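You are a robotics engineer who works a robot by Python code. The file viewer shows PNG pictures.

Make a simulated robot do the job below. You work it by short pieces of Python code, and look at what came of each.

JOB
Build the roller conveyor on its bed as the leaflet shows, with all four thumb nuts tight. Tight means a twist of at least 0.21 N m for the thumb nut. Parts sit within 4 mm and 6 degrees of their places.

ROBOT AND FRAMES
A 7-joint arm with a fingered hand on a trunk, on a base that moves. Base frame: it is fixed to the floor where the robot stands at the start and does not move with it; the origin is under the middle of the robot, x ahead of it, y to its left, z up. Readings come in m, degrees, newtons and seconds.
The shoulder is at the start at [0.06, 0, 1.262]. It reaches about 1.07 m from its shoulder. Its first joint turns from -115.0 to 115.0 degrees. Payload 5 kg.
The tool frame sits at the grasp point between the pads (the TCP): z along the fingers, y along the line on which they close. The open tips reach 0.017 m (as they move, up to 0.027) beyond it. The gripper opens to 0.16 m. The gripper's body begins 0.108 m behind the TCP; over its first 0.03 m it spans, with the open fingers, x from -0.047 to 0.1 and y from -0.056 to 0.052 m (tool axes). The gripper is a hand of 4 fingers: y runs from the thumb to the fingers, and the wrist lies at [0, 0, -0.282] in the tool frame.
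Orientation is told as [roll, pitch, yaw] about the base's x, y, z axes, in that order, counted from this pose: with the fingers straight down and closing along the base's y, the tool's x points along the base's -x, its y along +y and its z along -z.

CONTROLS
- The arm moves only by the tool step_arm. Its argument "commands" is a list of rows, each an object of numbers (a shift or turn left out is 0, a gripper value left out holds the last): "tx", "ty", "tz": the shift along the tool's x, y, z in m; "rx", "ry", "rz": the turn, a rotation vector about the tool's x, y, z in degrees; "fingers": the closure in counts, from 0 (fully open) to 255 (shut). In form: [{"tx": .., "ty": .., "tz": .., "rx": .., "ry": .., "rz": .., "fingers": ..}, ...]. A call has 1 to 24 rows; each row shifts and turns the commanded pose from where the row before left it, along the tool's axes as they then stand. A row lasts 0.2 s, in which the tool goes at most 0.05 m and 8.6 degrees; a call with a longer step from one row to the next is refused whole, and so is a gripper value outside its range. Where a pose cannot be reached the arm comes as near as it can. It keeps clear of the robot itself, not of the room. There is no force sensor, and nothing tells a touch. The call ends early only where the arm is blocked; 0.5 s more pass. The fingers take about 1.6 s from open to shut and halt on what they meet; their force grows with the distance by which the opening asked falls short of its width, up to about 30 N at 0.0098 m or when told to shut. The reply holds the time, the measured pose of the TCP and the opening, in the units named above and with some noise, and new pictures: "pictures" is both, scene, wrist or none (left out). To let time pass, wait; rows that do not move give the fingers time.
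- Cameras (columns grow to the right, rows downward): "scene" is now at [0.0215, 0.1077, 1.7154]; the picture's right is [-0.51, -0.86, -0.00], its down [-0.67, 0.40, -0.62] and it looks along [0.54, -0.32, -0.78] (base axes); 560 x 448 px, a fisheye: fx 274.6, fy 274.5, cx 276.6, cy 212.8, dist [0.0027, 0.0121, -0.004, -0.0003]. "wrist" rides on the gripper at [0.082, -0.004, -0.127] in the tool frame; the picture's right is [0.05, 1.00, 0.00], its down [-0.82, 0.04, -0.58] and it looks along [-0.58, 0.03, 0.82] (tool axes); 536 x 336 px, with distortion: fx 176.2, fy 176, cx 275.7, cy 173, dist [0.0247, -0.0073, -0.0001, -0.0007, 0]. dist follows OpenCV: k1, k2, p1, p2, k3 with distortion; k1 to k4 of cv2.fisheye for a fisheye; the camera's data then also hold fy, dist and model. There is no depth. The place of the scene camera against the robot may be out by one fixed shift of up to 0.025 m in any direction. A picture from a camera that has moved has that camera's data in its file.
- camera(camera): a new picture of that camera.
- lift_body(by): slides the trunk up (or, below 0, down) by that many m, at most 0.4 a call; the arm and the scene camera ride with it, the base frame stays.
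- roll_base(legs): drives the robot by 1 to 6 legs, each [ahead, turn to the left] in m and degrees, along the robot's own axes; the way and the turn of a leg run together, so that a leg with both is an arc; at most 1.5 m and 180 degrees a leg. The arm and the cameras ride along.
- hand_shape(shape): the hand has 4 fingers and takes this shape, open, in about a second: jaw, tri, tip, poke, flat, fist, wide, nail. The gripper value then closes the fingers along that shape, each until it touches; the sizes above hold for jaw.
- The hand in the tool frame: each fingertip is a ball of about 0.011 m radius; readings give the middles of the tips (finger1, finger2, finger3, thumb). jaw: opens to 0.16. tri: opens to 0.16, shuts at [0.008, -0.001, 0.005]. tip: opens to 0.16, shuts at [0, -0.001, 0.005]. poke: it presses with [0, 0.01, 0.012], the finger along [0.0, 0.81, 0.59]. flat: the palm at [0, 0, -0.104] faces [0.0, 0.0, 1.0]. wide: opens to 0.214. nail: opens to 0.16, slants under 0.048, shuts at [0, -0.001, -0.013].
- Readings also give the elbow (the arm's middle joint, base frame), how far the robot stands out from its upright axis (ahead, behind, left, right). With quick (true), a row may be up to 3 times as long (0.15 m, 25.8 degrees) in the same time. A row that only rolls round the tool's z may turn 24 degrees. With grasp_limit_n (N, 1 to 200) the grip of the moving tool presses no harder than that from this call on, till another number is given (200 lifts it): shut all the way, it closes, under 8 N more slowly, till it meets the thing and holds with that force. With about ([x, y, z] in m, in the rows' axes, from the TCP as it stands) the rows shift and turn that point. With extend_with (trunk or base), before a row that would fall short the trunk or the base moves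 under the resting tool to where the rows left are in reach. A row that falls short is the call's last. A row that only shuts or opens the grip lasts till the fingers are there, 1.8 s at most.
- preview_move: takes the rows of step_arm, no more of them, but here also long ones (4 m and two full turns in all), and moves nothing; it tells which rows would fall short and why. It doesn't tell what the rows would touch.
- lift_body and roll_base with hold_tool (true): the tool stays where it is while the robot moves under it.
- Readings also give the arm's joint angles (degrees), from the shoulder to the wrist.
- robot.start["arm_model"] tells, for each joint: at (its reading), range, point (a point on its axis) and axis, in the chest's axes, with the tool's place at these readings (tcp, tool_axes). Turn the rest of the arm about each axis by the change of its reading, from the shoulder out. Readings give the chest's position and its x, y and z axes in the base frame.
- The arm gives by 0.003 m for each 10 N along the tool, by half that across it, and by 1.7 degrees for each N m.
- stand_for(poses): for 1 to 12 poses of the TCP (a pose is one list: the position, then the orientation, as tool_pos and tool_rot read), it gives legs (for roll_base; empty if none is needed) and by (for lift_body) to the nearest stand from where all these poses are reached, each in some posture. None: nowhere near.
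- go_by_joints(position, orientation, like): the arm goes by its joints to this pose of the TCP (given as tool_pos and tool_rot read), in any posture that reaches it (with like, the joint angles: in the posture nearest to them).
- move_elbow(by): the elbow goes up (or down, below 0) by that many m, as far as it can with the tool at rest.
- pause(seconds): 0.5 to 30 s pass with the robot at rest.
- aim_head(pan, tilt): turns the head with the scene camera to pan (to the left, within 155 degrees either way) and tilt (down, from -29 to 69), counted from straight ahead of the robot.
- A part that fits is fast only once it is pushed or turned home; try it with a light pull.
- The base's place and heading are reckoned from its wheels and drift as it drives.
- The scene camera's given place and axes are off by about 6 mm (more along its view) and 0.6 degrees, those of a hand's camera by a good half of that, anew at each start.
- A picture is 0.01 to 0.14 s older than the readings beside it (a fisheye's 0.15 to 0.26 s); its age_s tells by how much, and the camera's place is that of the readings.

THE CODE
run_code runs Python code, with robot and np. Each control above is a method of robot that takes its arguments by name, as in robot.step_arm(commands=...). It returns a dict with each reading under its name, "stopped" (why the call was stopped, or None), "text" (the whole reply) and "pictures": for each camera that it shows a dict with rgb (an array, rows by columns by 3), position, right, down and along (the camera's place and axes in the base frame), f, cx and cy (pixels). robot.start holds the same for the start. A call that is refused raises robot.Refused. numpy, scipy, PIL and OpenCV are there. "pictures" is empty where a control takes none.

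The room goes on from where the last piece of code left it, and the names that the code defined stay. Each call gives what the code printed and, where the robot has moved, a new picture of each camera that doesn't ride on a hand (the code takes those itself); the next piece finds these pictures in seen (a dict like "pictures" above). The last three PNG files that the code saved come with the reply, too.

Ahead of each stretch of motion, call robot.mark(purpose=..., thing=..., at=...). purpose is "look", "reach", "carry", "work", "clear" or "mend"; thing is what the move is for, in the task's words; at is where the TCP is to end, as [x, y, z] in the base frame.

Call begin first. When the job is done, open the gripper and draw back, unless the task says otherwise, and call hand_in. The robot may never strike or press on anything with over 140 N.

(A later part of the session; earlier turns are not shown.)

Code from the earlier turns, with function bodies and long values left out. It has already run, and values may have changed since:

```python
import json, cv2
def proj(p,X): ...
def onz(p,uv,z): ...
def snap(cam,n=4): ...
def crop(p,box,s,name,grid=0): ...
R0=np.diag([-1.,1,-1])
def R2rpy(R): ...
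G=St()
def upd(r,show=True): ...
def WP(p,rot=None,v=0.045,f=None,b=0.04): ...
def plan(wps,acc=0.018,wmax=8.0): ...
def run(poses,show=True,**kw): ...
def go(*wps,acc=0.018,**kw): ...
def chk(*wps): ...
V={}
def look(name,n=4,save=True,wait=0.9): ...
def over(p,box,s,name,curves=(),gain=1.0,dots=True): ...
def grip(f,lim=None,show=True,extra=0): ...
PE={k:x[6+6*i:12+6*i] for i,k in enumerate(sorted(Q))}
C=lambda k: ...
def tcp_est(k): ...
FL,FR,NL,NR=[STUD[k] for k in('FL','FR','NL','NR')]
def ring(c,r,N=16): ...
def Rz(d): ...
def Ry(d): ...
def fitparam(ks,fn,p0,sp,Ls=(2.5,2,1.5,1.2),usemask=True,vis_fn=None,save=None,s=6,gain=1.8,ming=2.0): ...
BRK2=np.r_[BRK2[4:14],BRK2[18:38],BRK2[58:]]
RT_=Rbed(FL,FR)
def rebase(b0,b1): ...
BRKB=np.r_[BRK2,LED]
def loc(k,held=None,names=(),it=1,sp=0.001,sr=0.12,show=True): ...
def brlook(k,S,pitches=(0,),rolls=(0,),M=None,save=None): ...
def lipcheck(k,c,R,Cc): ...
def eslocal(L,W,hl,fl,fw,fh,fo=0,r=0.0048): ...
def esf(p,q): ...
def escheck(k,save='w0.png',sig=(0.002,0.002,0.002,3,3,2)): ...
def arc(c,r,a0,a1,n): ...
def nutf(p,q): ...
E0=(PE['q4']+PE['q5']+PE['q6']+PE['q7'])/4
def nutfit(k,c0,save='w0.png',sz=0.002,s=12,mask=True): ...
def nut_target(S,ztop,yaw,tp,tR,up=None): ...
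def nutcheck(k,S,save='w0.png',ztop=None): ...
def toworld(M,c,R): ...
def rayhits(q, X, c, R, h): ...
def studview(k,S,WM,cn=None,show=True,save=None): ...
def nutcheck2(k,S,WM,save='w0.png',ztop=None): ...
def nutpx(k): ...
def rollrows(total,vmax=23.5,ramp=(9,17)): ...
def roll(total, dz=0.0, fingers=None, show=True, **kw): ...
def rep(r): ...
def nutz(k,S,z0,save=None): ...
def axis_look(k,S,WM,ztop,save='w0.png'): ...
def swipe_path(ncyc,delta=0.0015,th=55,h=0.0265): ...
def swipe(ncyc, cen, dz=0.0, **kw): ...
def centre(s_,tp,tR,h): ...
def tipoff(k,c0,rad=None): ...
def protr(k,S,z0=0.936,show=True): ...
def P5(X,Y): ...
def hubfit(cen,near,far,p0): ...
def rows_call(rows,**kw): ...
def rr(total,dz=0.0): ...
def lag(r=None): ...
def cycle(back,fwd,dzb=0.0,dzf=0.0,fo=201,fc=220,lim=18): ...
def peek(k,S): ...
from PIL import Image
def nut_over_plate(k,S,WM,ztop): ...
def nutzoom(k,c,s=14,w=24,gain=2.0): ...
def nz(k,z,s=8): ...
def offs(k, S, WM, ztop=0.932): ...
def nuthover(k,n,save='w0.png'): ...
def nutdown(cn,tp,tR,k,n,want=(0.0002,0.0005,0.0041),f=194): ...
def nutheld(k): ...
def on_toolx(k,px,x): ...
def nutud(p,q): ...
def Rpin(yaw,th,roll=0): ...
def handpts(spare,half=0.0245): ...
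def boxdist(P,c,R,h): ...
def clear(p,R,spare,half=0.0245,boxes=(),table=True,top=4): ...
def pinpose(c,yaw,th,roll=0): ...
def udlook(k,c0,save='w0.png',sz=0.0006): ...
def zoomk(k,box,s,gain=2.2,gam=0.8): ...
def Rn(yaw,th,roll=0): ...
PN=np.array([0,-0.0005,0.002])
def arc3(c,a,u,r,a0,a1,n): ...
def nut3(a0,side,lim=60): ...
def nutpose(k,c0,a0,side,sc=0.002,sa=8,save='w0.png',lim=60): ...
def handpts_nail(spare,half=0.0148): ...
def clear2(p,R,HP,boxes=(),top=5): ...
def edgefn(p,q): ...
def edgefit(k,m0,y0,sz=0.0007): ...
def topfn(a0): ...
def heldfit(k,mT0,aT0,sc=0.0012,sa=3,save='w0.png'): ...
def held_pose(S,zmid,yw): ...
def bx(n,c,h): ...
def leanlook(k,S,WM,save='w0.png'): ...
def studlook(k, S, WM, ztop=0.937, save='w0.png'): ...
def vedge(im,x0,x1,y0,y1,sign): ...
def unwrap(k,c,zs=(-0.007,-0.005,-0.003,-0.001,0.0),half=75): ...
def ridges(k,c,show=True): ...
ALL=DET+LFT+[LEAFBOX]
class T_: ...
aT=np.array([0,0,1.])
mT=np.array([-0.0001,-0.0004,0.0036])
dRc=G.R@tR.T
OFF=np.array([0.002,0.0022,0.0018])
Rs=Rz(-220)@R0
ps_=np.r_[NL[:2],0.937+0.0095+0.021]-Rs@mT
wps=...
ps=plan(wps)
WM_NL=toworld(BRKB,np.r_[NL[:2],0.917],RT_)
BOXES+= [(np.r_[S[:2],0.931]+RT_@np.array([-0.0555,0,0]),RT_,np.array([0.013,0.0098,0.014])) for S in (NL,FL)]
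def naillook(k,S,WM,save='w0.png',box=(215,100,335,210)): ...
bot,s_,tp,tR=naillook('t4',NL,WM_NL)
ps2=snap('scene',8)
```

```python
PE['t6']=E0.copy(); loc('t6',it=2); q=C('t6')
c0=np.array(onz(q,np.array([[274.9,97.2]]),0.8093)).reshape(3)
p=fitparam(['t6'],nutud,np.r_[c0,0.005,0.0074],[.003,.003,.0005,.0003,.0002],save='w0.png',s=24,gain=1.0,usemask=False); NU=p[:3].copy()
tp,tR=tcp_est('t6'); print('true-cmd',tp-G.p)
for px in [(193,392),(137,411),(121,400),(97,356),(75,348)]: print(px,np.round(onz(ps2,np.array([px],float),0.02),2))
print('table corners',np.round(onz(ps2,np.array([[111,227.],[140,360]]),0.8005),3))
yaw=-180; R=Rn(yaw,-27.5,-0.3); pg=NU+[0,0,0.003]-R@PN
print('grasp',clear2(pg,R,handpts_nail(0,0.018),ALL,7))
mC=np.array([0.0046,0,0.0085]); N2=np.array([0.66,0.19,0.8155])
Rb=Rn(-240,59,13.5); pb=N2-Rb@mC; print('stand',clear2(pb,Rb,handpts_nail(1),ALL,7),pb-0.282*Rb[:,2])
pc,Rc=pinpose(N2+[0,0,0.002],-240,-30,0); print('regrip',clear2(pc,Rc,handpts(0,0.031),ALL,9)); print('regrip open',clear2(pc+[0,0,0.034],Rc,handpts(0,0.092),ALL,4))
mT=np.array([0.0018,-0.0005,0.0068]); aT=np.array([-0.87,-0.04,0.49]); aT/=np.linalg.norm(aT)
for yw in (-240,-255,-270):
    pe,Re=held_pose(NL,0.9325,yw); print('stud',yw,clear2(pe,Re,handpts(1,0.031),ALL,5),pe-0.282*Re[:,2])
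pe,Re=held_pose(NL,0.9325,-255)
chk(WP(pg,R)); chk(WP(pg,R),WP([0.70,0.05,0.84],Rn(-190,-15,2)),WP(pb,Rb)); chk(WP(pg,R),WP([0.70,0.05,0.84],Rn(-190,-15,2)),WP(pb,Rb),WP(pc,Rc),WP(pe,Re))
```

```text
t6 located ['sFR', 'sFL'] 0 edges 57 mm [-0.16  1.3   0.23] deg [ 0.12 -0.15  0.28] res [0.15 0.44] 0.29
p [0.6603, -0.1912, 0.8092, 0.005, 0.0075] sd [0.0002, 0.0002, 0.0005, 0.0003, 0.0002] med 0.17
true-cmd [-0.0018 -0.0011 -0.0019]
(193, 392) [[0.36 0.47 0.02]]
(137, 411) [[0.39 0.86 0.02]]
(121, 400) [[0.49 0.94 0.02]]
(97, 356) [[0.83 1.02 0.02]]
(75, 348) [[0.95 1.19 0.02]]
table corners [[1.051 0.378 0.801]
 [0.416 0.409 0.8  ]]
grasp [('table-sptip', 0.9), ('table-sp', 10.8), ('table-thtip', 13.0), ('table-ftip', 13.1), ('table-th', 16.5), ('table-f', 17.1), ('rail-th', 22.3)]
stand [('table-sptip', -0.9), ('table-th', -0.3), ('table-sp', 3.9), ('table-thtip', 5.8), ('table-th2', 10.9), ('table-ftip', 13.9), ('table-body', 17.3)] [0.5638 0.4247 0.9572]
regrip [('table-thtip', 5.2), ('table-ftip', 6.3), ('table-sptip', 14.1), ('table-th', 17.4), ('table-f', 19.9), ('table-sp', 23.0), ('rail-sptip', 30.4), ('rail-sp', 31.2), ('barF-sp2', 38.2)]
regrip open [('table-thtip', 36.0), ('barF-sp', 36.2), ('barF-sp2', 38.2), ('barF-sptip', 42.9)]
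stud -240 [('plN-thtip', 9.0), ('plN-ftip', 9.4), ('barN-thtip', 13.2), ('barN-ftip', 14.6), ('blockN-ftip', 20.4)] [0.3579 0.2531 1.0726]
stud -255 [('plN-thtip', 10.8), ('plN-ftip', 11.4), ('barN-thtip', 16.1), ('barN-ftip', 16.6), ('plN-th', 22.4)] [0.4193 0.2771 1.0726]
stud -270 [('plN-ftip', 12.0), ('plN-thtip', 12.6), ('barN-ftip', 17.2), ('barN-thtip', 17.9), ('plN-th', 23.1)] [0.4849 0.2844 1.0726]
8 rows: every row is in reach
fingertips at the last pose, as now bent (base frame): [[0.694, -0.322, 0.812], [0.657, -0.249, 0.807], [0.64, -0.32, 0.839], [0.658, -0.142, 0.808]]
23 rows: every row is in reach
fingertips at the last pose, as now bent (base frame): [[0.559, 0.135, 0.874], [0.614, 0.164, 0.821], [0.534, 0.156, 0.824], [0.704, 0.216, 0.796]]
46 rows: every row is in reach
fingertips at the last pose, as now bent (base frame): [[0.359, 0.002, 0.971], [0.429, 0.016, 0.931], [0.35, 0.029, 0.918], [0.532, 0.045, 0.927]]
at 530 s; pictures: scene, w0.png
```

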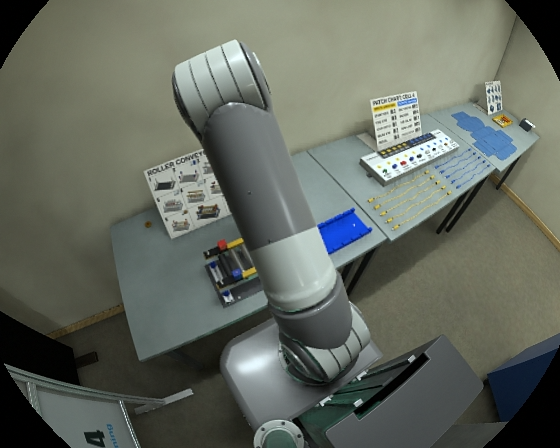

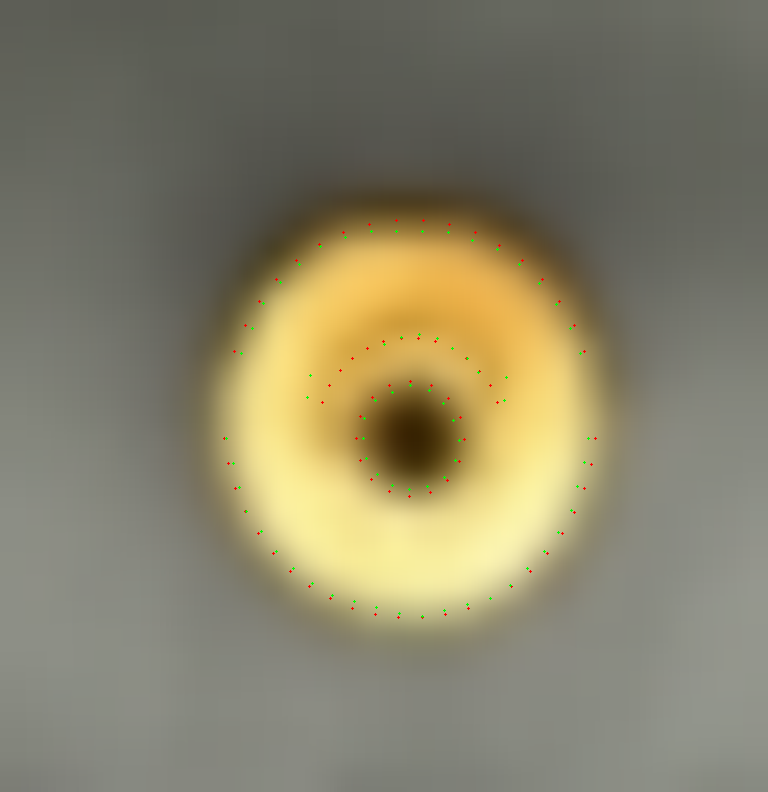

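```python
robot.mark(purpose='mend',thing='thumb nut',at=[0.660,-0.191,0.814])
OFF=np.array([0.002,0.0015,0.001]); dRc=G.R@tR.T
wps=[WP(pg+OFF+[0.012,0,0.12],dRc@Rn(yaw,-22,0),f=233,b=0.04),WP(pg+OFF+[0,0,0.04],dRc@R,f=233,b=0.012),WP(pg+OFF+[0,0,0.02],dRc@R,v=0.012,f=233)]
ps=plan(wps); print([clear2(p_-OFF,R_,handpts_nail(0,0.011+0.08*(1-f_/255)),ALL,1)[0] for p_,R_,f_ in ps])
go(*wps)
P0=PN.copy(); upd(robot.pause(seconds=0.5),False)
cn,tp,tR=udlook('t7',NU)
Image.fromarray(zoomk('t7',(200,100,350,200),8,1.5)).save('w1.png'); print(V['t7']['tips'])
```

```text
[('nutFR-sptip', 113.7), ('nutFR-sptip', 94.9), ('nutFR-sptip', 70.1), ('nutFR-sptip', 52.4), ('nutFR-sp', 41.0), ('plateR-sp', 38.6), ('table-sptip', 39.5), ('table-sptip', 28.7), ('table-sptip', 20.6)]
t 532.2 pos [0.6619, -0.194, 0.8346] rot [-0.3, -27.6, -180.0] open 0.0155 stop None
  q [-1.8, 74.1, -24.4, 67.0, -4.7, 83.6, 43.1] base [0.0779, -0.0525, -0.1] chest [0.0776, -0.053, 1.2628]
  tips [[0.03, 0.1213, -0.0107], [-0.0003, 0.0154, -0.0134], [-0.0294, 0.1224, -0.0118], [0.0, -0.0218, -0.0137]]
  rows 9 meas-cmd mm [-1.4 -3.8 -0.3] deg [-0.21  0.28 -0.33]
t7 located ['sFL', 'sNR'] 0 edges 76 mm [-2.14  2.66  1.19] deg [ 0.12 -0.47  0.16] res [2.76 1.13] 1.94
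p [0.6581, -0.1918, 0.8093, 0.0052, 0.0075] sd [0.0007, 0.0001, 0.0005, 0.0002, 0.0002] med 0.17
nut [ 0.6581 -0.1918  0.8093] pinch [ 0.6597 -0.1903  0.8329] nut-pinch local [  1.6   1.5 -23.6] true-cmd [-2.6 -0.6 -0.2] tips z [0.8342 0.8452 0.8581 0.8477]
[[ 0.0308  0.1239 -0.0158]
 [-0.0003  0.0171 -0.0117]
 [-0.0294  0.1224 -0.0118]
 [-0.0003 -0.0192 -0.0143]]
at 533 s; pictures: scene, w0.png, w1.png
```

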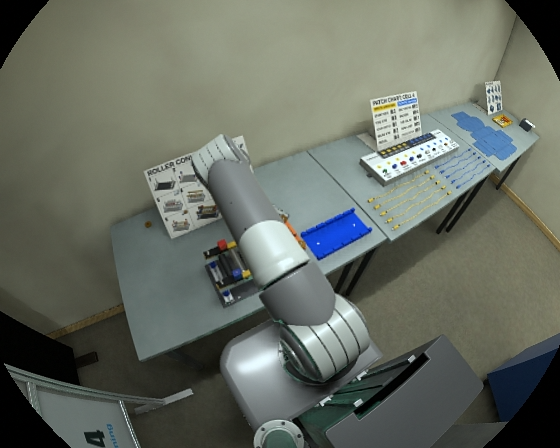

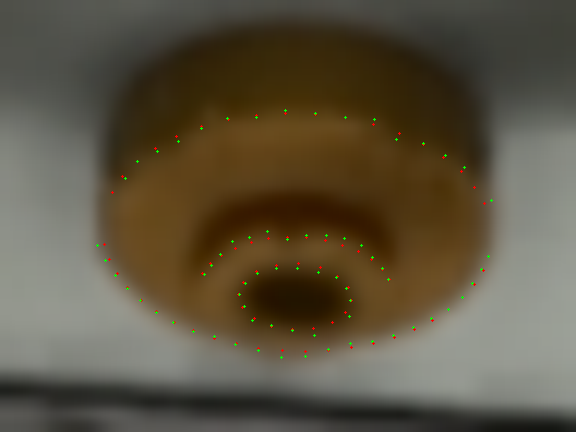

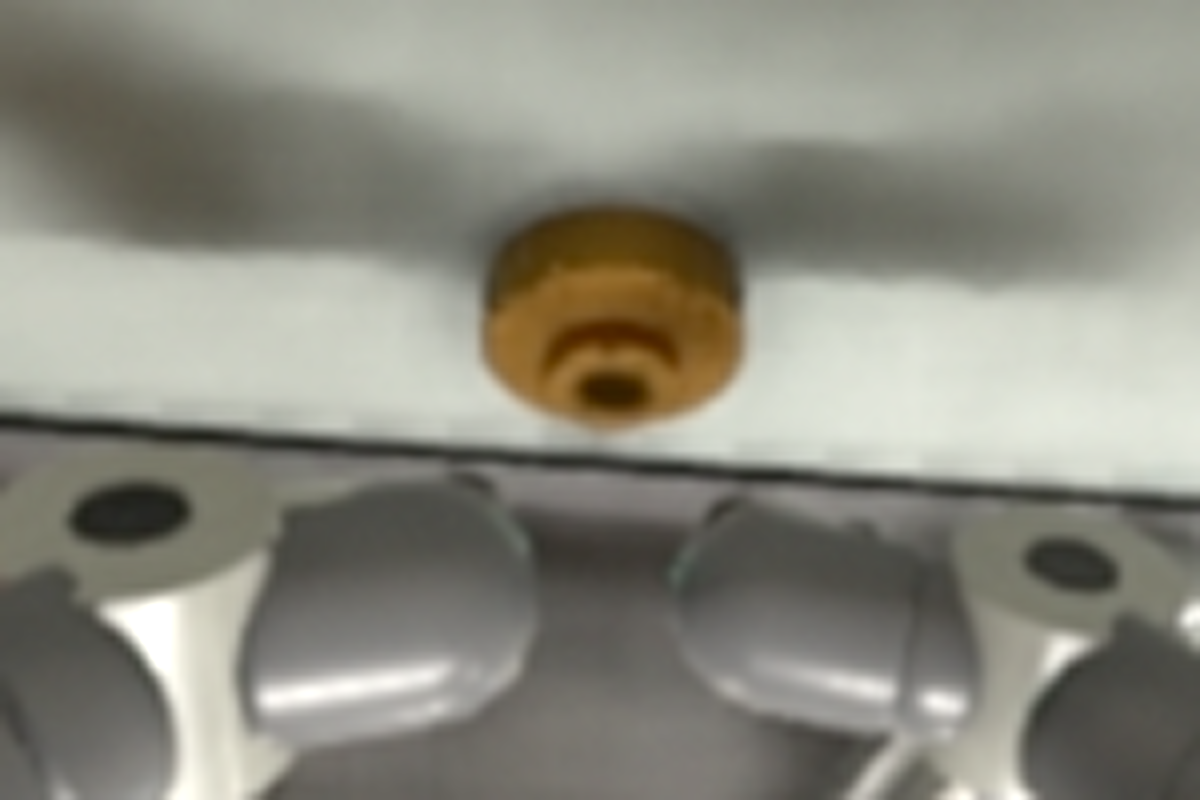

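```python
d=Rz(yaw)@np.array([0.0026,0.0016,-0.0206])
go(WP(G.p+[d[0],d[1],d[2]*0.55],None,v=0.01,b=0.005),WP(G.p+d,None,v=0.004))
def udlook2(k,c0):
    look(k,6,save=False,wait=0.2); PE[k]=E0.copy(); tp,tR=tcp_est(k)
    p=fitparam([k],nutud,np.r_[c0,0.0052,0.0074],[.004,.004,.001,.0003,.0002],save='w0.png',s=12,gain=1.5,usemask=False)
    print('nut-pinch local',np.round(Rz(yaw).T@(p[:3]-tp-tR@PN)*1e3,1),'in tool',np.round(tR.T@(p[:3]-tp),4),'true-cmd',np.round((tp-G.p)*1e3,1)); return p[:3],tp,tR
cn2,tp,tR=udlook2('t8',cn+[0.001,0,-0.001])
Image.fromarray(np.vstack([zoomk(k,(200,125,350,195),8,1.5) for k in ['s12','t8']])).save('w1.png')
```

```text
t 533.7 pos [0.6587, -0.1957, 0.8118] rot [-0.2, -27.6, -179.9] open 0.0134 stop None
  q [-1.3, 76.3, -24.0, 65.8, -4.0, 82.2, 43.7] base [0.0779, -0.0525, -0.1] chest [0.0779, -0.053, 1.2628]
  tips [[0.0308, 0.1239, -0.0158], [-0.0003, 0.0171, -0.0117], [-0.0294, 0.1224, -0.0118], [-0.0003, -0.0192, -0.0143]]
  rows 4 meas-cmd mm [-2.  -3.9 -2.5] deg [-0.3   0.28 -0.18]
p [0.6587, -0.1931, 0.8077, 0.0051, 0.0076] sd [0.0012, 0.0002, 0.0007, 0.0002, 0.0002] med 0.26
nut-pinch local [-0.7 -0.  -2.5] in tool [ 0.0018 -0.0005  0.0039] true-cmd [-1.8 -1.8 -2.3]
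at 534 s; pictures: scene, w0.png, w1.png
```

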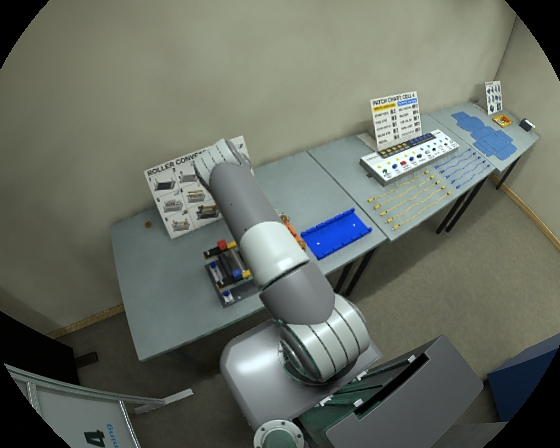

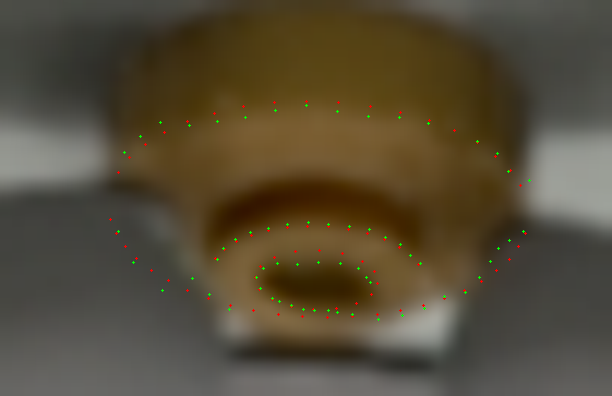

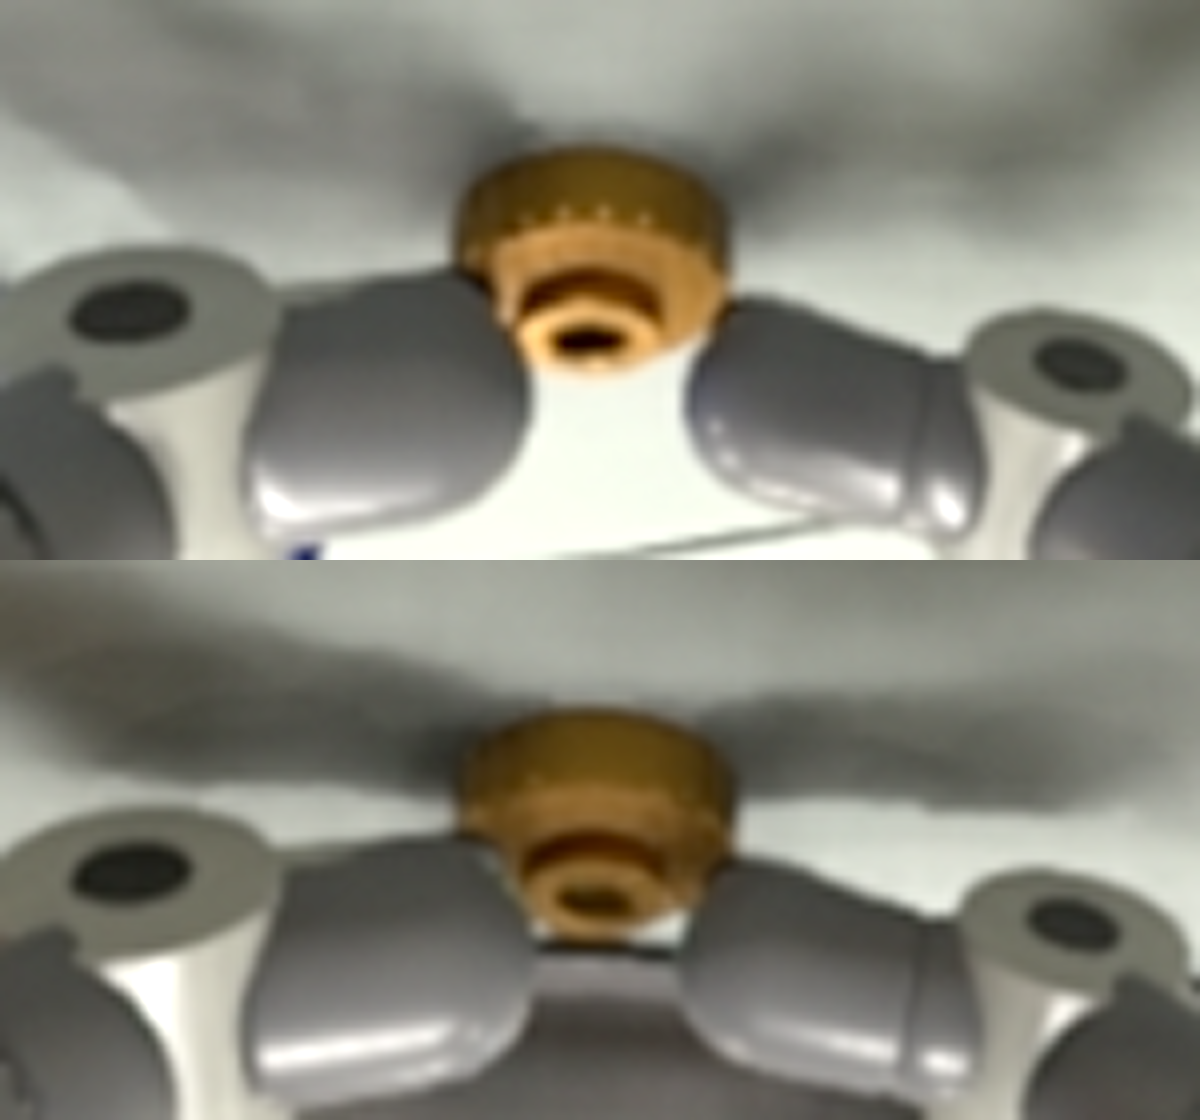

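```python
r=grip(255,7)
go(WP(G.p+[0.003,0,0.016],None,v=0.007))
look('t9',3,save=False,wait=0.0); PE['t9']=E0.copy()
upd(robot.pause(seconds=2))
look('t10',3,save=False,wait=0.0); PE['t10']=E0.copy()
Image.fromarray(np.vstack([zoomk(k,(215,125,335,185),10,1.7) for k in ['t9','t10']])).save('w1.png')
def shift(k1,k2,box):
    a,b=[V[k]['rgb'][box[1]:box[3],box[0]:box[2]].astype(np.float32).mean(2) for k in (k1,k2)]
    w=np.eye(2,3,dtype=np.float32); cc,w=cv2.findTransformECC(a,b,w,cv2.MOTION_TRANSLATION,(3,100,1e-6),None,1); return np.round(w[:,2],2),round(cc,3)
print('nut',shift('t9','t10',(262,138,288,160)),'thumb',shift('t9','t10',(200,152,250,185)),'finger',shift('t9','t10',(300,160,350,190)))
tp,tR=tcp_est('t10'); cn,an,tp,tR=nutpose('t10',tp+tR@np.array([0.002,-0.0002,0.0045]),[0,0,1],1,sc=0.0015)
```

```text
t 534.8 pos [0.6601, -0.1975, 0.8141] rot [0.3, -27.5, 179.9] open 0.0076 stop None
  q [-1.5, 76.2, -24.2, 66.0, -3.9, 81.9, 44.0] base [0.0779, -0.0525, -0.1] chest [0.0777, -0.0531, 1.2629]
  tips [[0.0305, 0.1193, -0.0097], [0.0007, 0.0139, -0.0115], [-0.0298, 0.1113, -0.004], [0.0001, -0.0186, -0.0121]]
t 535.9 pos [0.6631, -0.1962, 0.8283] rot [-0.1, -27.4, -179.9] open 0.0075 stop None
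  q [-1.5, 74.7, -24.3, 66.4, -4.7, 83.5, 43.1] base [0.0779, -0.0525, -0.1] chest [0.0779, -0.0531, 1.2628]
  tips [[0.0294, 0.0978, 0.0024], [0.0007, 0.0139, -0.0115], [-0.0303, 0.1023, 0.0015], [0.0001, -0.0186, -0.0121]]
  rows 3 meas-cmd mm [-0.6 -4.4 -2. ] deg [-0.38  0.08 -0.14]
t 537.9 pos [0.663, -0.1963, 0.8282] rot [-0.2, -27.6, -180.0] open 0.0075 stop None
  q [-1.5, 74.7, -24.3, 66.3, -4.7, 83.5, 43.2] base [0.0779, -0.0525, -0.1] chest [0.0778, -0.053, 1.2628]
  tips [[0.0298, 0.0953, 0.0046], [0.0007, 0.0139, -0.0115], [-0.0297, 0.0951, 0.0038], [0.0001, -0.0186, -0.0121]]
nut (array([-0.08,  0.02], dtype=float32), 0.994) thumb (array([-0.02,  0.  ], dtype=float32), 1.0) finger (array([-0.01,  0.02], dtype=float32), 0.999)
p [0.6622, -0.1934, 0.8229, -0.0002, 0.0001] sd [0.0007, 0.0001, 0.0005, 0.0004, 0.0004] med 0.2
  c [ 0.6622 -0.1934  0.8229] axis [-0.006 -0.008  1.   ] in tool [ 0.0016 -0.0001  0.004 ] [-0.467  0.007 -0.884]
at 538 s; pictures: scene, w1.png, w0.png
```

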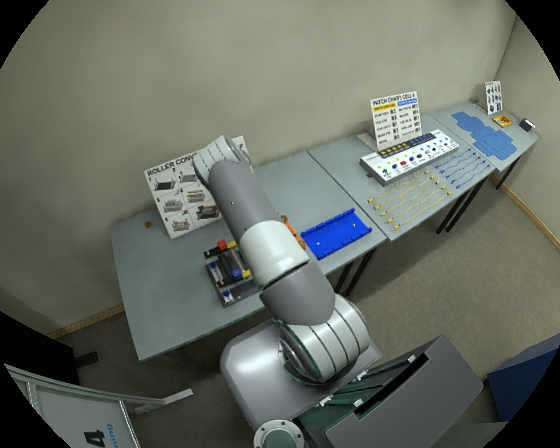

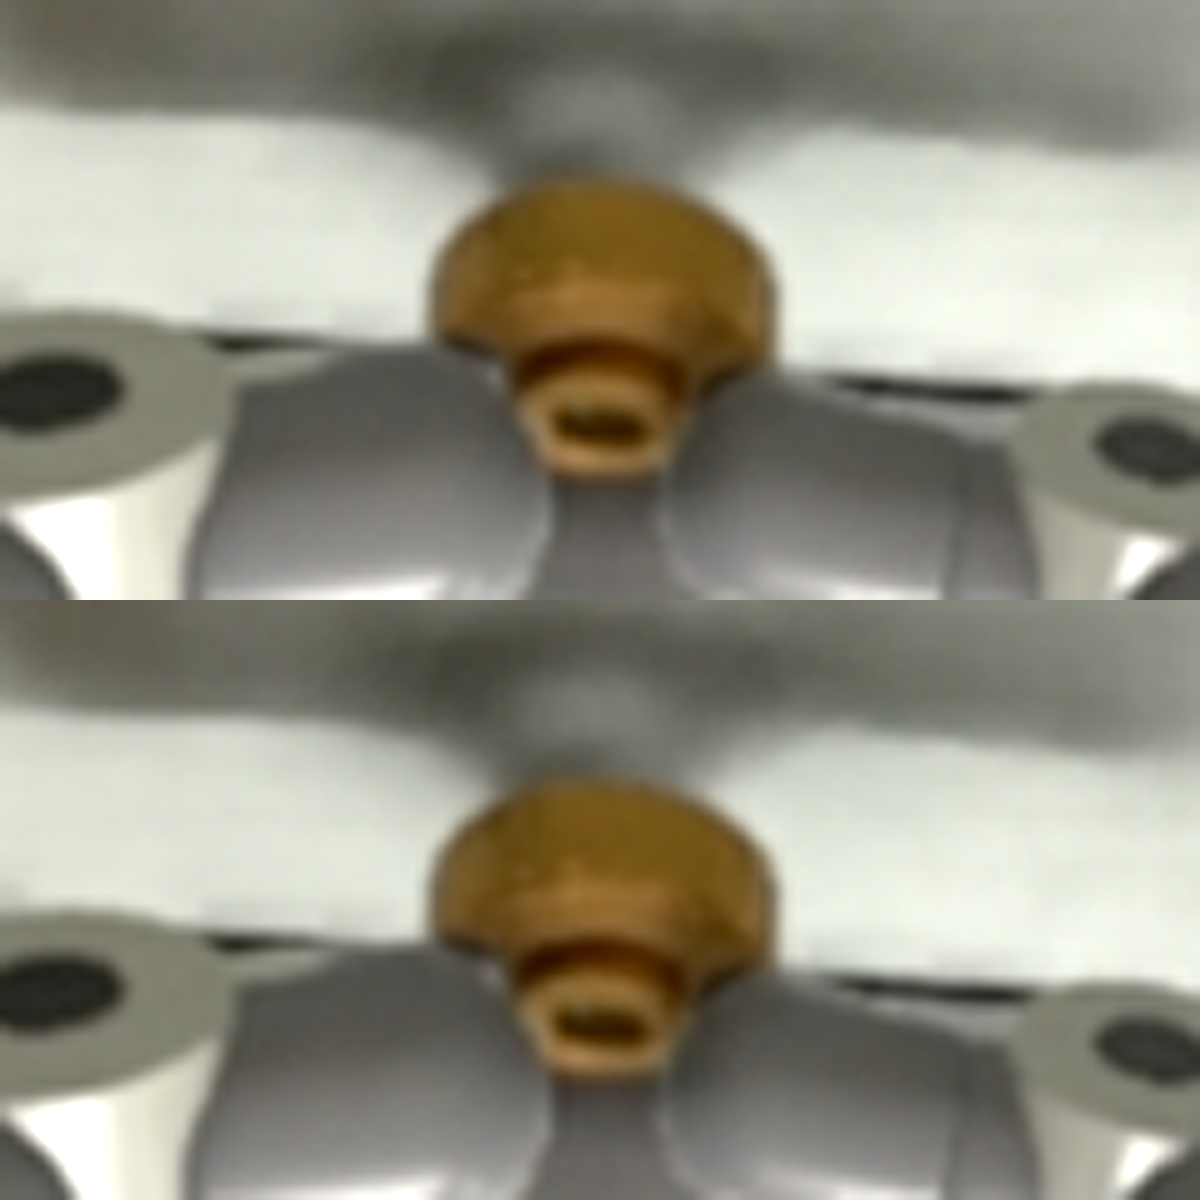

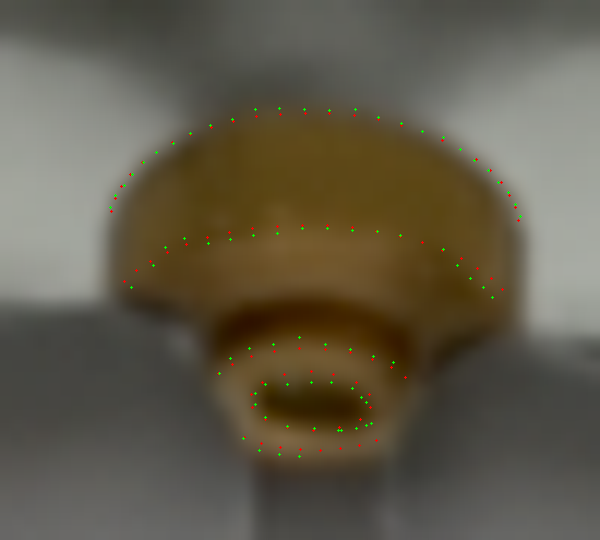

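```python
aT=tR.T@an; aT=(aT+tR.T@np.array([0,0,1.]))/2; aT/=np.linalg.norm(aT); mT=tR.T@(cn-tp)-0.0045*aT; print(aT,mT)
yaw=-240; Rb=Rn(yaw,61.5,14); print(Rz(yaw).T@Rb@aT); pb=N2-Rb@mT; dRc=G.R@tR.T; OFF=np.array([0.001,0.002,0.002])
print(clear2(pb,Rb,handpts_nail(1),ALL,5))
wps=[WP(np.array([0.685,-0.13,0.834])+OFF,dRc@Rn(-182,-16,1),v=0.02,b=0.03),WP(np.array([0.695,0.06,0.834])+OFF,dRc@Rn(-200,-3,3),v=0.022,b=0.04),WP(np.array([0.675,0.16,0.84])+OFF,dRc@Rn(-232,25,10),v=0.02,b=0.02),WP(pb+OFF+[0,0,0.010],dRc@Rb,v=0.02)]
ps=plan(wps,acc=0.007,wmax=6.5); print(len(ps),[clear2(p_-OFF,R_,handpts_nail(1),ALL,1)[0] for p_,R_,f_ in ps][::2])
assert min(clear2(p_-OFF,R_,handpts_nail(1),ALL,1)[0][1] for p_,R_,f_ in ps[1:])>2
robot.mark(purpose='mend',thing='thumb nut',at=[0.66,0.19,0.82])
run(ps)
look('t11',4,save=False,wait=0.0); PE['t11']=E0.copy(); loc('t11'); tp,tR=tcp_est('t11')
Image.fromarray(zoomk('t11',(200,110,350,200),8,1.5)).save('w1.png'); crop(V['t11'],(0,0,536,336),2,'w2.png')
cn,an,tp,tR=nutpose('t11',tp+tR@(mT+0.0045*aT),tR@aT,1,sc=0.0015); print(Rz(yaw).T@an,tp-G.p)
```

```text
[-0.4644  0.0025 -0.8856] [ 0.0037 -0.0001  0.008 ]
[ 0.9999 -0.0011  0.0147]
[('table-th', -1.3), ('table-sptip', -0.3), ('table-sp', 3.8), ('table-thtip', 5.3), ('table-th2', 8.1)]
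42 [('table-sptip', -1.0), ('table-sptip', 4.2), ('table-sptip', 9.7), ('rail-sptip', 11.3), ('rail-sptip', 7.2), ('rail-sptip', 4.2), ('rail-sptip', 2.7), ('rail-sptip', 3.4), ('barF-sp', 1.5), ('barF-sp', -7.0), ('barF-sp', 2.8), ('rail-sptip', 13.8), ('barF-sptip', 15.4), ('barF-sptip', 18.0), ('table-sptip', 24.9), ('table-sptip', 22.9), ('table-sptip', 20.3), ('table-sptip', 17.5), ('table-sptip', 14.6), ('table-sptip', 11.7), ('table-sptip', 9.5)]
Traceback (most recent call last):
  File "code274", line 6, in <module>
    assert min(clear2(p_-OFF,R_,handpts_nail(1),ALL,1)[0][1] for p_,R_,f_ in ps[1:])>2
           ^^^^^^^^^^^^^^^^^^^^^^^^^^^^^^^^^^^^^^^^^^^^^^^^^^^^^^^^^^^^^^^^^^^^^^^^^^^
AssertionError
at 538 s; pictures: none, as the robot has not moved
```

```python
N2=np.array([0.665,0.20,0.8155]); Rb=Rn(yaw,62,14); pb=N2-Rb@mT
wps=[WP(np.array([0.69,-0.14,0.836])+OFF,dRc@Rn(-180,-18,1),v=0.02,b=0.03),WP(np.array([0.70,0.11,0.836])+OFF,dRc@Rn(-183,-5,3),v=0.023,b=0.04),WP(np.array([0.69,0.185,0.842])+OFF,dRc@Rn(-212,22,9),v=0.02,b=0.015),WP(pb+OFF+[0,0,0.010],dRc@Rb,v=0.02)]
ps=plan(wps,acc=0.007,wmax=6.5); cl=[clear2(p_-OFF,R_,handpts_nail(1),ALL,1)[0] for p_,R_,f_ in ps]; print(len(ps),cl[::2])
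assert min(c_[1] for c_ in cl[2:])>4
robot.mark(purpose='mend',thing='thumb nut',at=[0.665,0.20,0.82])
run(ps)
look('t11',4,save=False,wait=0.0); PE['t11']=E0.copy(); loc('t11'); tp,tR=tcp_est('t11')
Image.fromarray(zoomk('t11',(200,110,350,200),8,1.5)).save('w1.png'); crop(V['t11'],(0,0,536,336),2,'w2.png')
cn,an,tp,tR=nutpose('t11',tp+tR@(mT+0.0045*aT),tR@aT,1,sc=0.0015); print(Rz(yaw).T@an,tp-G.p)
```

```text
45 [('table-sptip', -0.6), ('table-sptip', 6.3), ('table-sptip', 12.0), ('table-sptip', 14.0), ('table-sptip', 15.8), ('table-sptip', 17.6), ('table-sptip', 19.4), ('rail-sptip', 17.8), ('rail-sptip', 13.2), ('rail-sptip', 9.8), ('rail-sptip', 10.4), ('rail-sptip', 19.7), ('table-sptip', 30.4), ('table-sptip', 29.4), ('table-sptip', 27.2), ('table-sptip', 26.7), ('table-sptip', 25.4), ('table-sptip', 23.2), ('table-sptip', 20.6), ('table-sptip', 17.7), ('table-th', 13.9), ('table-th', 10.3), ('table-th', 8.7)]
t 548.5 pos [0.6618, 0.2051, 0.8241] rot [28.2, 58.9, 144.7] open 0.0075 stop None
  q [-76.7, 102.3, -59.2, 57.9, -9.5, 84.7, 167.2] base [0.0779, -0.0525, -0.1] chest [0.0776, -0.0526, 1.2628]
  tips [[0.0301, 0.0943, 0.0053], [0.0007, 0.0139, -0.0115], [-0.0297, 0.0951, 0.0038], [0.0003, -0.0166, -0.0145]]
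  rows 45 meas-cmd mm [ 0.2 -4.6 -3.9] deg [-0.45  0.28 -0.  ]
t11 located ['sFR'] 1 edges 55 mm [-1.45  2.23 -0.59] deg [-0.08  0.01  0.12] res [0.58] 0.31
p [0.6636, 0.2052, 0.82, -0.0015, -0.0057] sd [0.0002, 0.0007, 0.0008, 0.0004, 0.0005] med 0.18
  c [0.6636 0.2052 0.82  ] axis [-0.406  0.872  0.274] in tool [-0.0005 -0.0003  0.0051] [-0.196 -0.014 -0.981]
[ 0.9579 -0.0838  0.2744] [ 0.0002 -0.0005 -0.0051]
at 548 s; pictures: scene, w1.png, w2.png, w0.png
```

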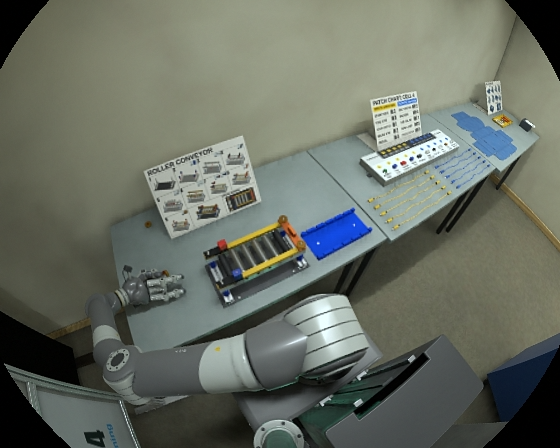

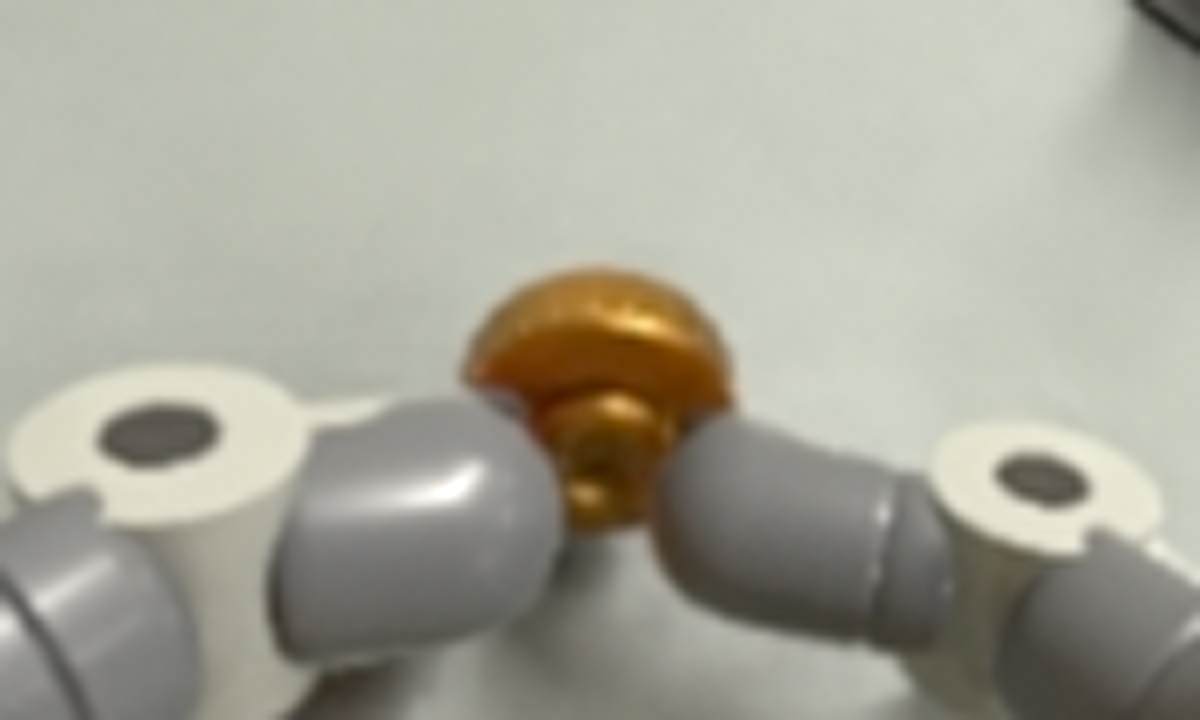

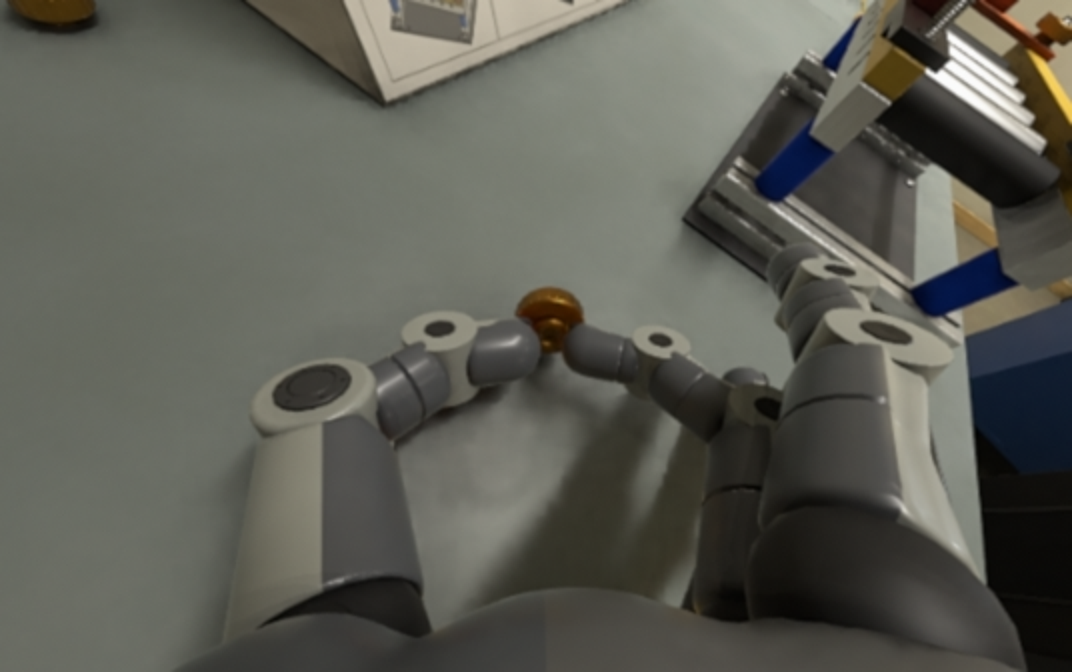

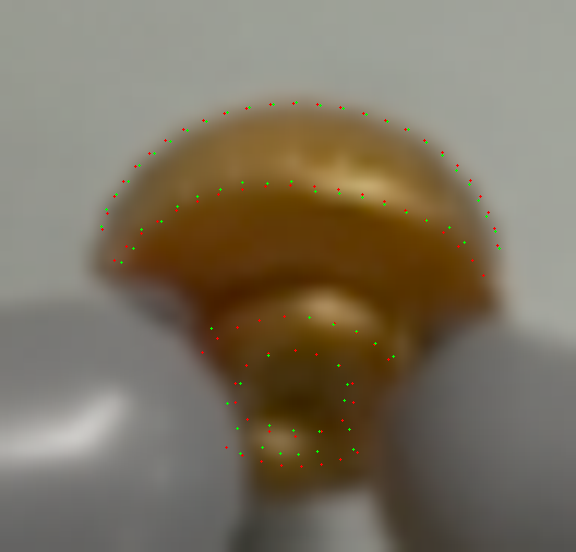

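```python
print(G.last['elbow'],G.last['stands out'])
look('t12',16,save=False,wait=0.0); PE['t12']=PE['t11'].copy()
for ang in (16,24,32):
    a0=Rz(yaw)@np.array([np.cos(np.radians(ang)),0,np.sin(np.radians(ang))]); pin=tp+tR@np.array([0.0005,-0.0002,0.002])
    c_,a_,_,_=nutpose('t12',pin-0.0025*a0,a0,1,sc=0.0012,sa=8,save='w0.png' if ang==24 else None); print(ang,np.degrees(np.arcsin(a_[2])))
Image.fromarray(np.hstack([zoomk(k,(245,135,305,185),14,1.9) for k in ['s14','t12']])).save('w1.png')
W=tp+V['t12']['tips']@tR.T; print(W[:,2], clear2(tp,tR,handpts_nail(1),ALL,6))
```

```text
[0.2611, 0.3016, 1.1626] [0.645, 0.302, 0.552, 0.345]
p [0.6636, 0.2053, 0.8201, 0.0013, -0.0012] sd [0.0002, 0.0006, 0.0008, 0.0004, 0.0004] med 0.17
  c [0.6636 0.2053 0.8201] axis [-0.402  0.87   0.286] in tool [-0.0005 -0.0003  0.005 ] [-0.184 -0.013 -0.983]
16 16.613412822752625
p [0.6633, 0.205, 0.8203, -0.0, -0.0003] sd [0.0002, 0.0006, 0.0008, 0.0004, 0.0004] med 0.15
  c [0.6633 0.205  0.8203] axis [-0.447  0.791  0.417] in tool [-0.0004  0.0001  0.005 ] [-0.066  0.094 -0.993]
24 24.675671998324702
p [0.6633, 0.2051, 0.8203, 0.0023, 0.0005] sd [0.0002, 0.0006, 0.0008, 0.0004, 0.0004] med 0.15
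  c [0.6633 0.2051 0.8203] axis [-0.443  0.789  0.426] in tool [-0.0004  0.0001  0.0049] [-0.056  0.094 -0.994]
32 25.216761822850874
[0.8693 0.8321 0.8189 0.8257] [('table-th', 5.2), ('table-sptip', 6.6), ('table-sp', 10.5), ('table-thtip', 11.9), ('table-th2', 14.2), ('table-body', 17.5)]
at 548 s; pictures: w0.png, w1.png
```

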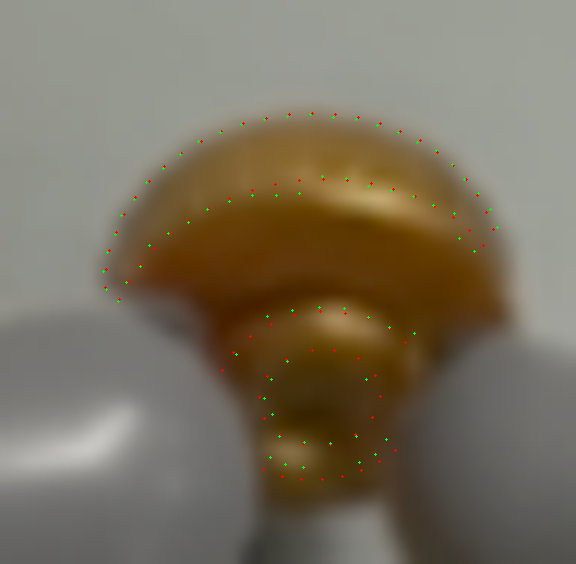

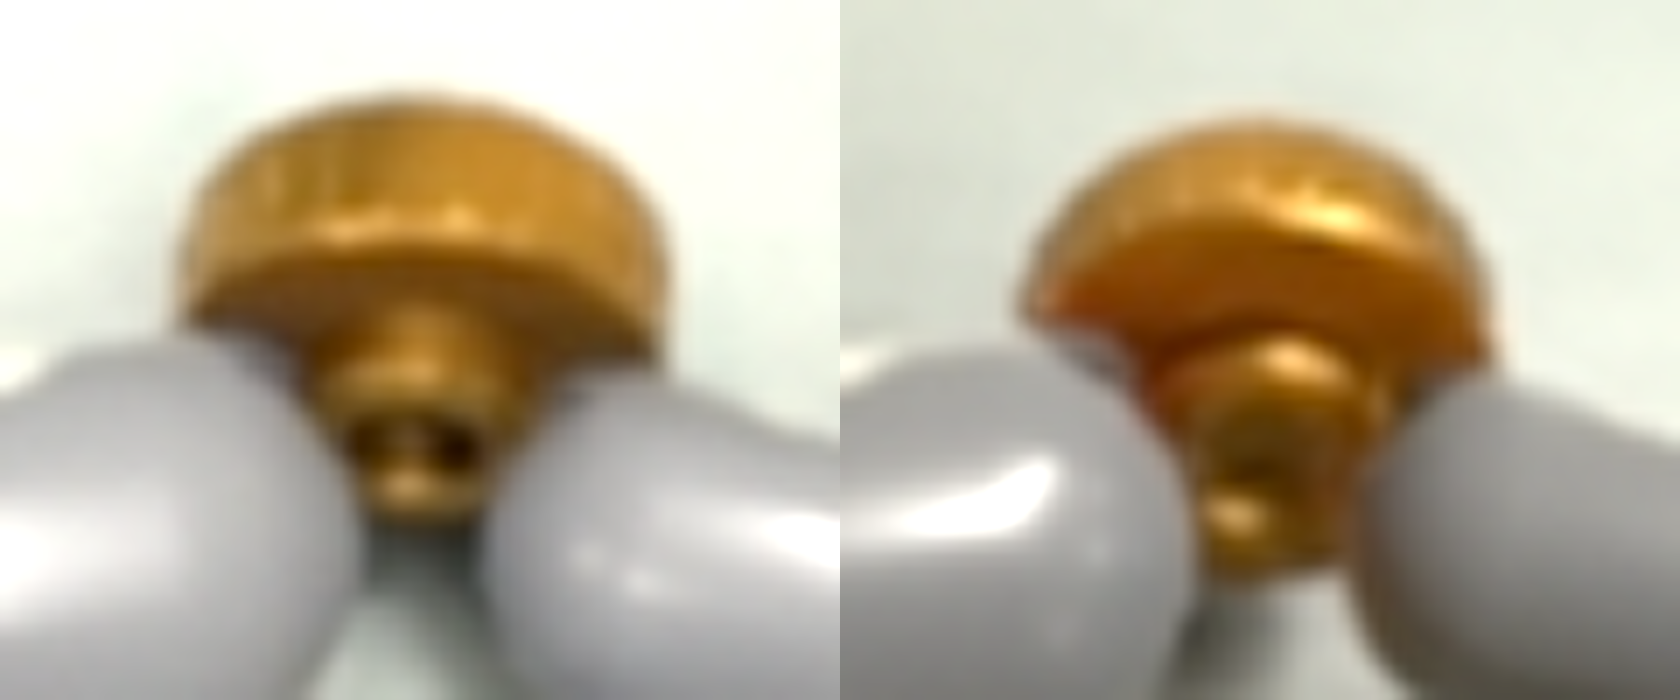

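```python
lx=Rz(yaw)@np.array([1.,0,0])
p0=G.p.copy()
go(WP(p0+[0,0,-0.0042],None,v=0.003,b=0.001),WP(p0+lx*0.0045+[0,0,-0.0056],None,v=0.0015))
def standlook(k,angs=(5,15,25)):
    look(k,6,save=False,wait=0.1); PE[k]=E0.copy(); loc(k,show=False); tp,tR=tcp_est(k); out=[]
    for ang in angs:
        a0=Rz(yaw)@np.array([np.cos(np.radians(ang)),0,np.sin(np.radians(ang))]); pin=tp+tR@np.array([0.0005,-0.0002,0.002])
        c_,a_,_,_=nutpose(k,pin-0.0025*a0,a0,1,sc=0.002,sa=8,save=None); print(ang,'->',np.degrees(np.arcsin(a_[2]))); out.append((c_,a_))
    print('true-cmd',np.round((tp-G.p)*1e3,1),'tcp',tp)
    return out,tp,tR
out,tp,tR=standlook('t13')
Image.fromarray(np.hstack([zoomk(k,(245,135,305,185),10,1.9) for k in ['s14','t12','t13']])).save('w1.png')
```

```text
t 549.7 pos [0.659, 0.2089, 0.8192] rot [28.2, 58.8, 144.5] open 0.0075 stop None
  q [-76.1, 101.8, -57.2, 57.0, -11.9, 85.1, 168.6] base [0.0779, -0.0525, -0.1] chest [0.0778, -0.0516, 1.2613]
  tips [[0.0301, 0.0943, 0.0053], [0.0007, 0.0139, -0.0115], [-0.0297, 0.0951, 0.0038], [0.0003, -0.0166, -0.0145]]
  rows 5 meas-cmd mm [-0.4 -4.6 -3.2] deg [-0.39  0.36 -0.2 ]
p [0.6613, 0.2071, 0.8151, -0.0007, -0.0046] sd [0.0002, 0.0007, 0.0009, 0.0004, 0.0005] med 0.18
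  c [0.6613 0.2071 0.8151] axis [-0.396  0.871  0.289] in tool [-0.0009 -0.0003  0.0058] [-0.182 -0.019 -0.983]
5 -> 16.803640575295823
p [0.6613, 0.2069, 0.8149, 0.0011, -0.0017] sd [0.0002, 0.0007, 0.0009, 0.0004, 0.0004] med 0.15
  c [0.6613 0.2069 0.8149] axis [-0.394  0.871  0.293] in tool [-0.001  -0.0003  0.006 ] [-0.178 -0.02  -0.984]
15 -> 17.022916553942906
p [0.661, 0.2069, 0.8153, 0.0001, -0.0002] sd [0.0002, 0.0007, 0.001, 0.0004, 0.0004] med 0.16
  c [0.661  0.2069 0.8153] axis [-0.442  0.789  0.426] in tool [-0.0008  0.      0.0056] [-0.059  0.093 -0.994]
25 -> 25.24222744846243
true-cmd [ 0.1 -2.2 -3.9] tcp [0.6595 0.2113 0.8186]
at 550 s; pictures: scene, w1.png
```

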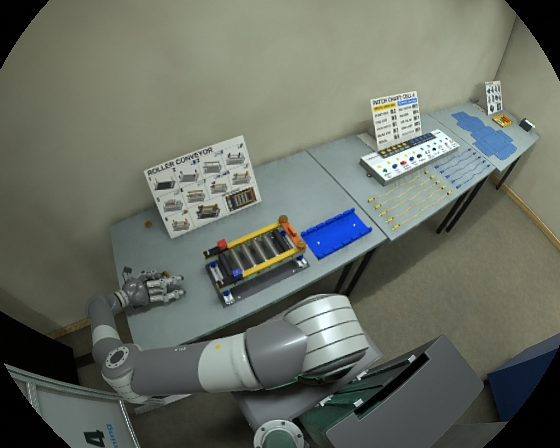

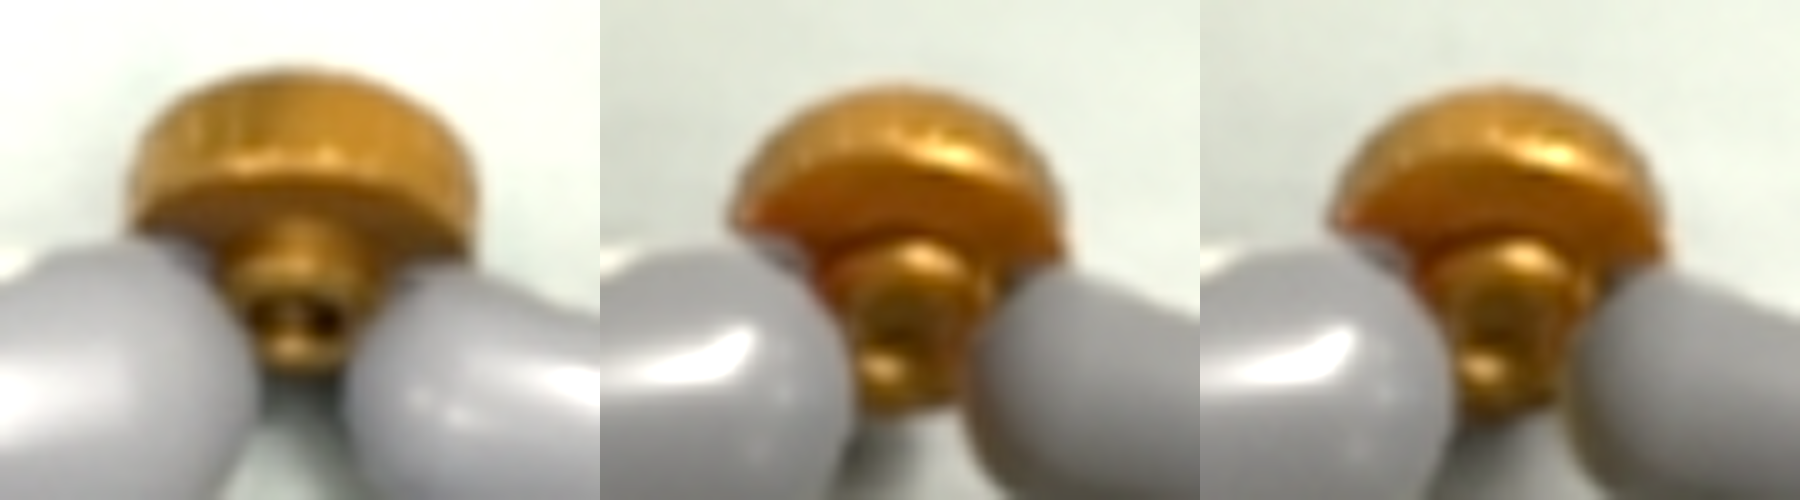

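```python
p0=G.p.copy()
go(WP(p0+lx*0.001+[0,0,-0.002],None,v=0.002,b=0.0005),WP(p0+lx*0.006+[0,0,-0.0032],None,v=0.0015))
out,tp,tR=standlook('t14')
Image.fromarray(np.hstack([zoomk(k,(245,135,305,185),10,1.9) for k in ['s14','t13','t14']])).save('w1.png'); Image.fromarray(zoomk('t14',(170,110,430,240),5,1.5)).save('w2.png')
```

```text
t 551.0 pos [0.6569, 0.214, 0.8161] rot [28.2, 59.0, 144.6] open 0.0075 stop None
  q [-75.9, 102.3, -57.2, 55.5, -12.3, 86.4, 168.6] base [0.0779, -0.0525, -0.1] chest [0.0778, -0.0516, 1.2613]
  tips [[0.0301, 0.0943, 0.0053], [0.0007, 0.0139, -0.0115], [-0.0297, 0.0951, 0.0038], [0.0003, -0.0166, -0.0145]]
  rows 5 meas-cmd mm [ 0.5 -4.7 -3.1] deg [-0.51  0.2  -0.1 ]
p [0.6588, 0.2131, 0.814, 0.0009, -0.0008] sd [0.0002, 0.0008, 0.0009, 0.0004, 0.0004] med 0.09
  c [0.6588 0.2131 0.814 ] axis [-0.445  0.891  0.095] in tool [0.0014 0.0001 0.0034] [-0.372 -0.034 -0.928]
5 -> 5.425869343622326
p [0.6588, 0.2131, 0.814, 0.003, 0.0019] sd [0.0002, 0.0008, 0.0009, 0.0004, 0.0004] med 0.13
  c [0.6588 0.2131 0.814 ] axis [-0.44   0.893  0.098] in tool [0.0014 0.0001 0.0033] [-0.368 -0.038 -0.929]
15 -> 5.604497816025151
p [0.6588, 0.2133, 0.8141, 0.0055, 0.0044] sd [0.0002, 0.0008, 0.0009, 0.0004, 0.0004] med 0.13
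  c [0.6588 0.2133 0.8141] axis [-0.438  0.893  0.104] in tool [0.0014 0.0001 0.0031] [-0.362 -0.039 -0.931]
25 -> 5.955358922982939
true-cmd [ 0.8 -2.4 -4.9] tcp [0.6572 0.2163 0.8143]
at 551 s; pictures: scene, w1.png, w2.png
```

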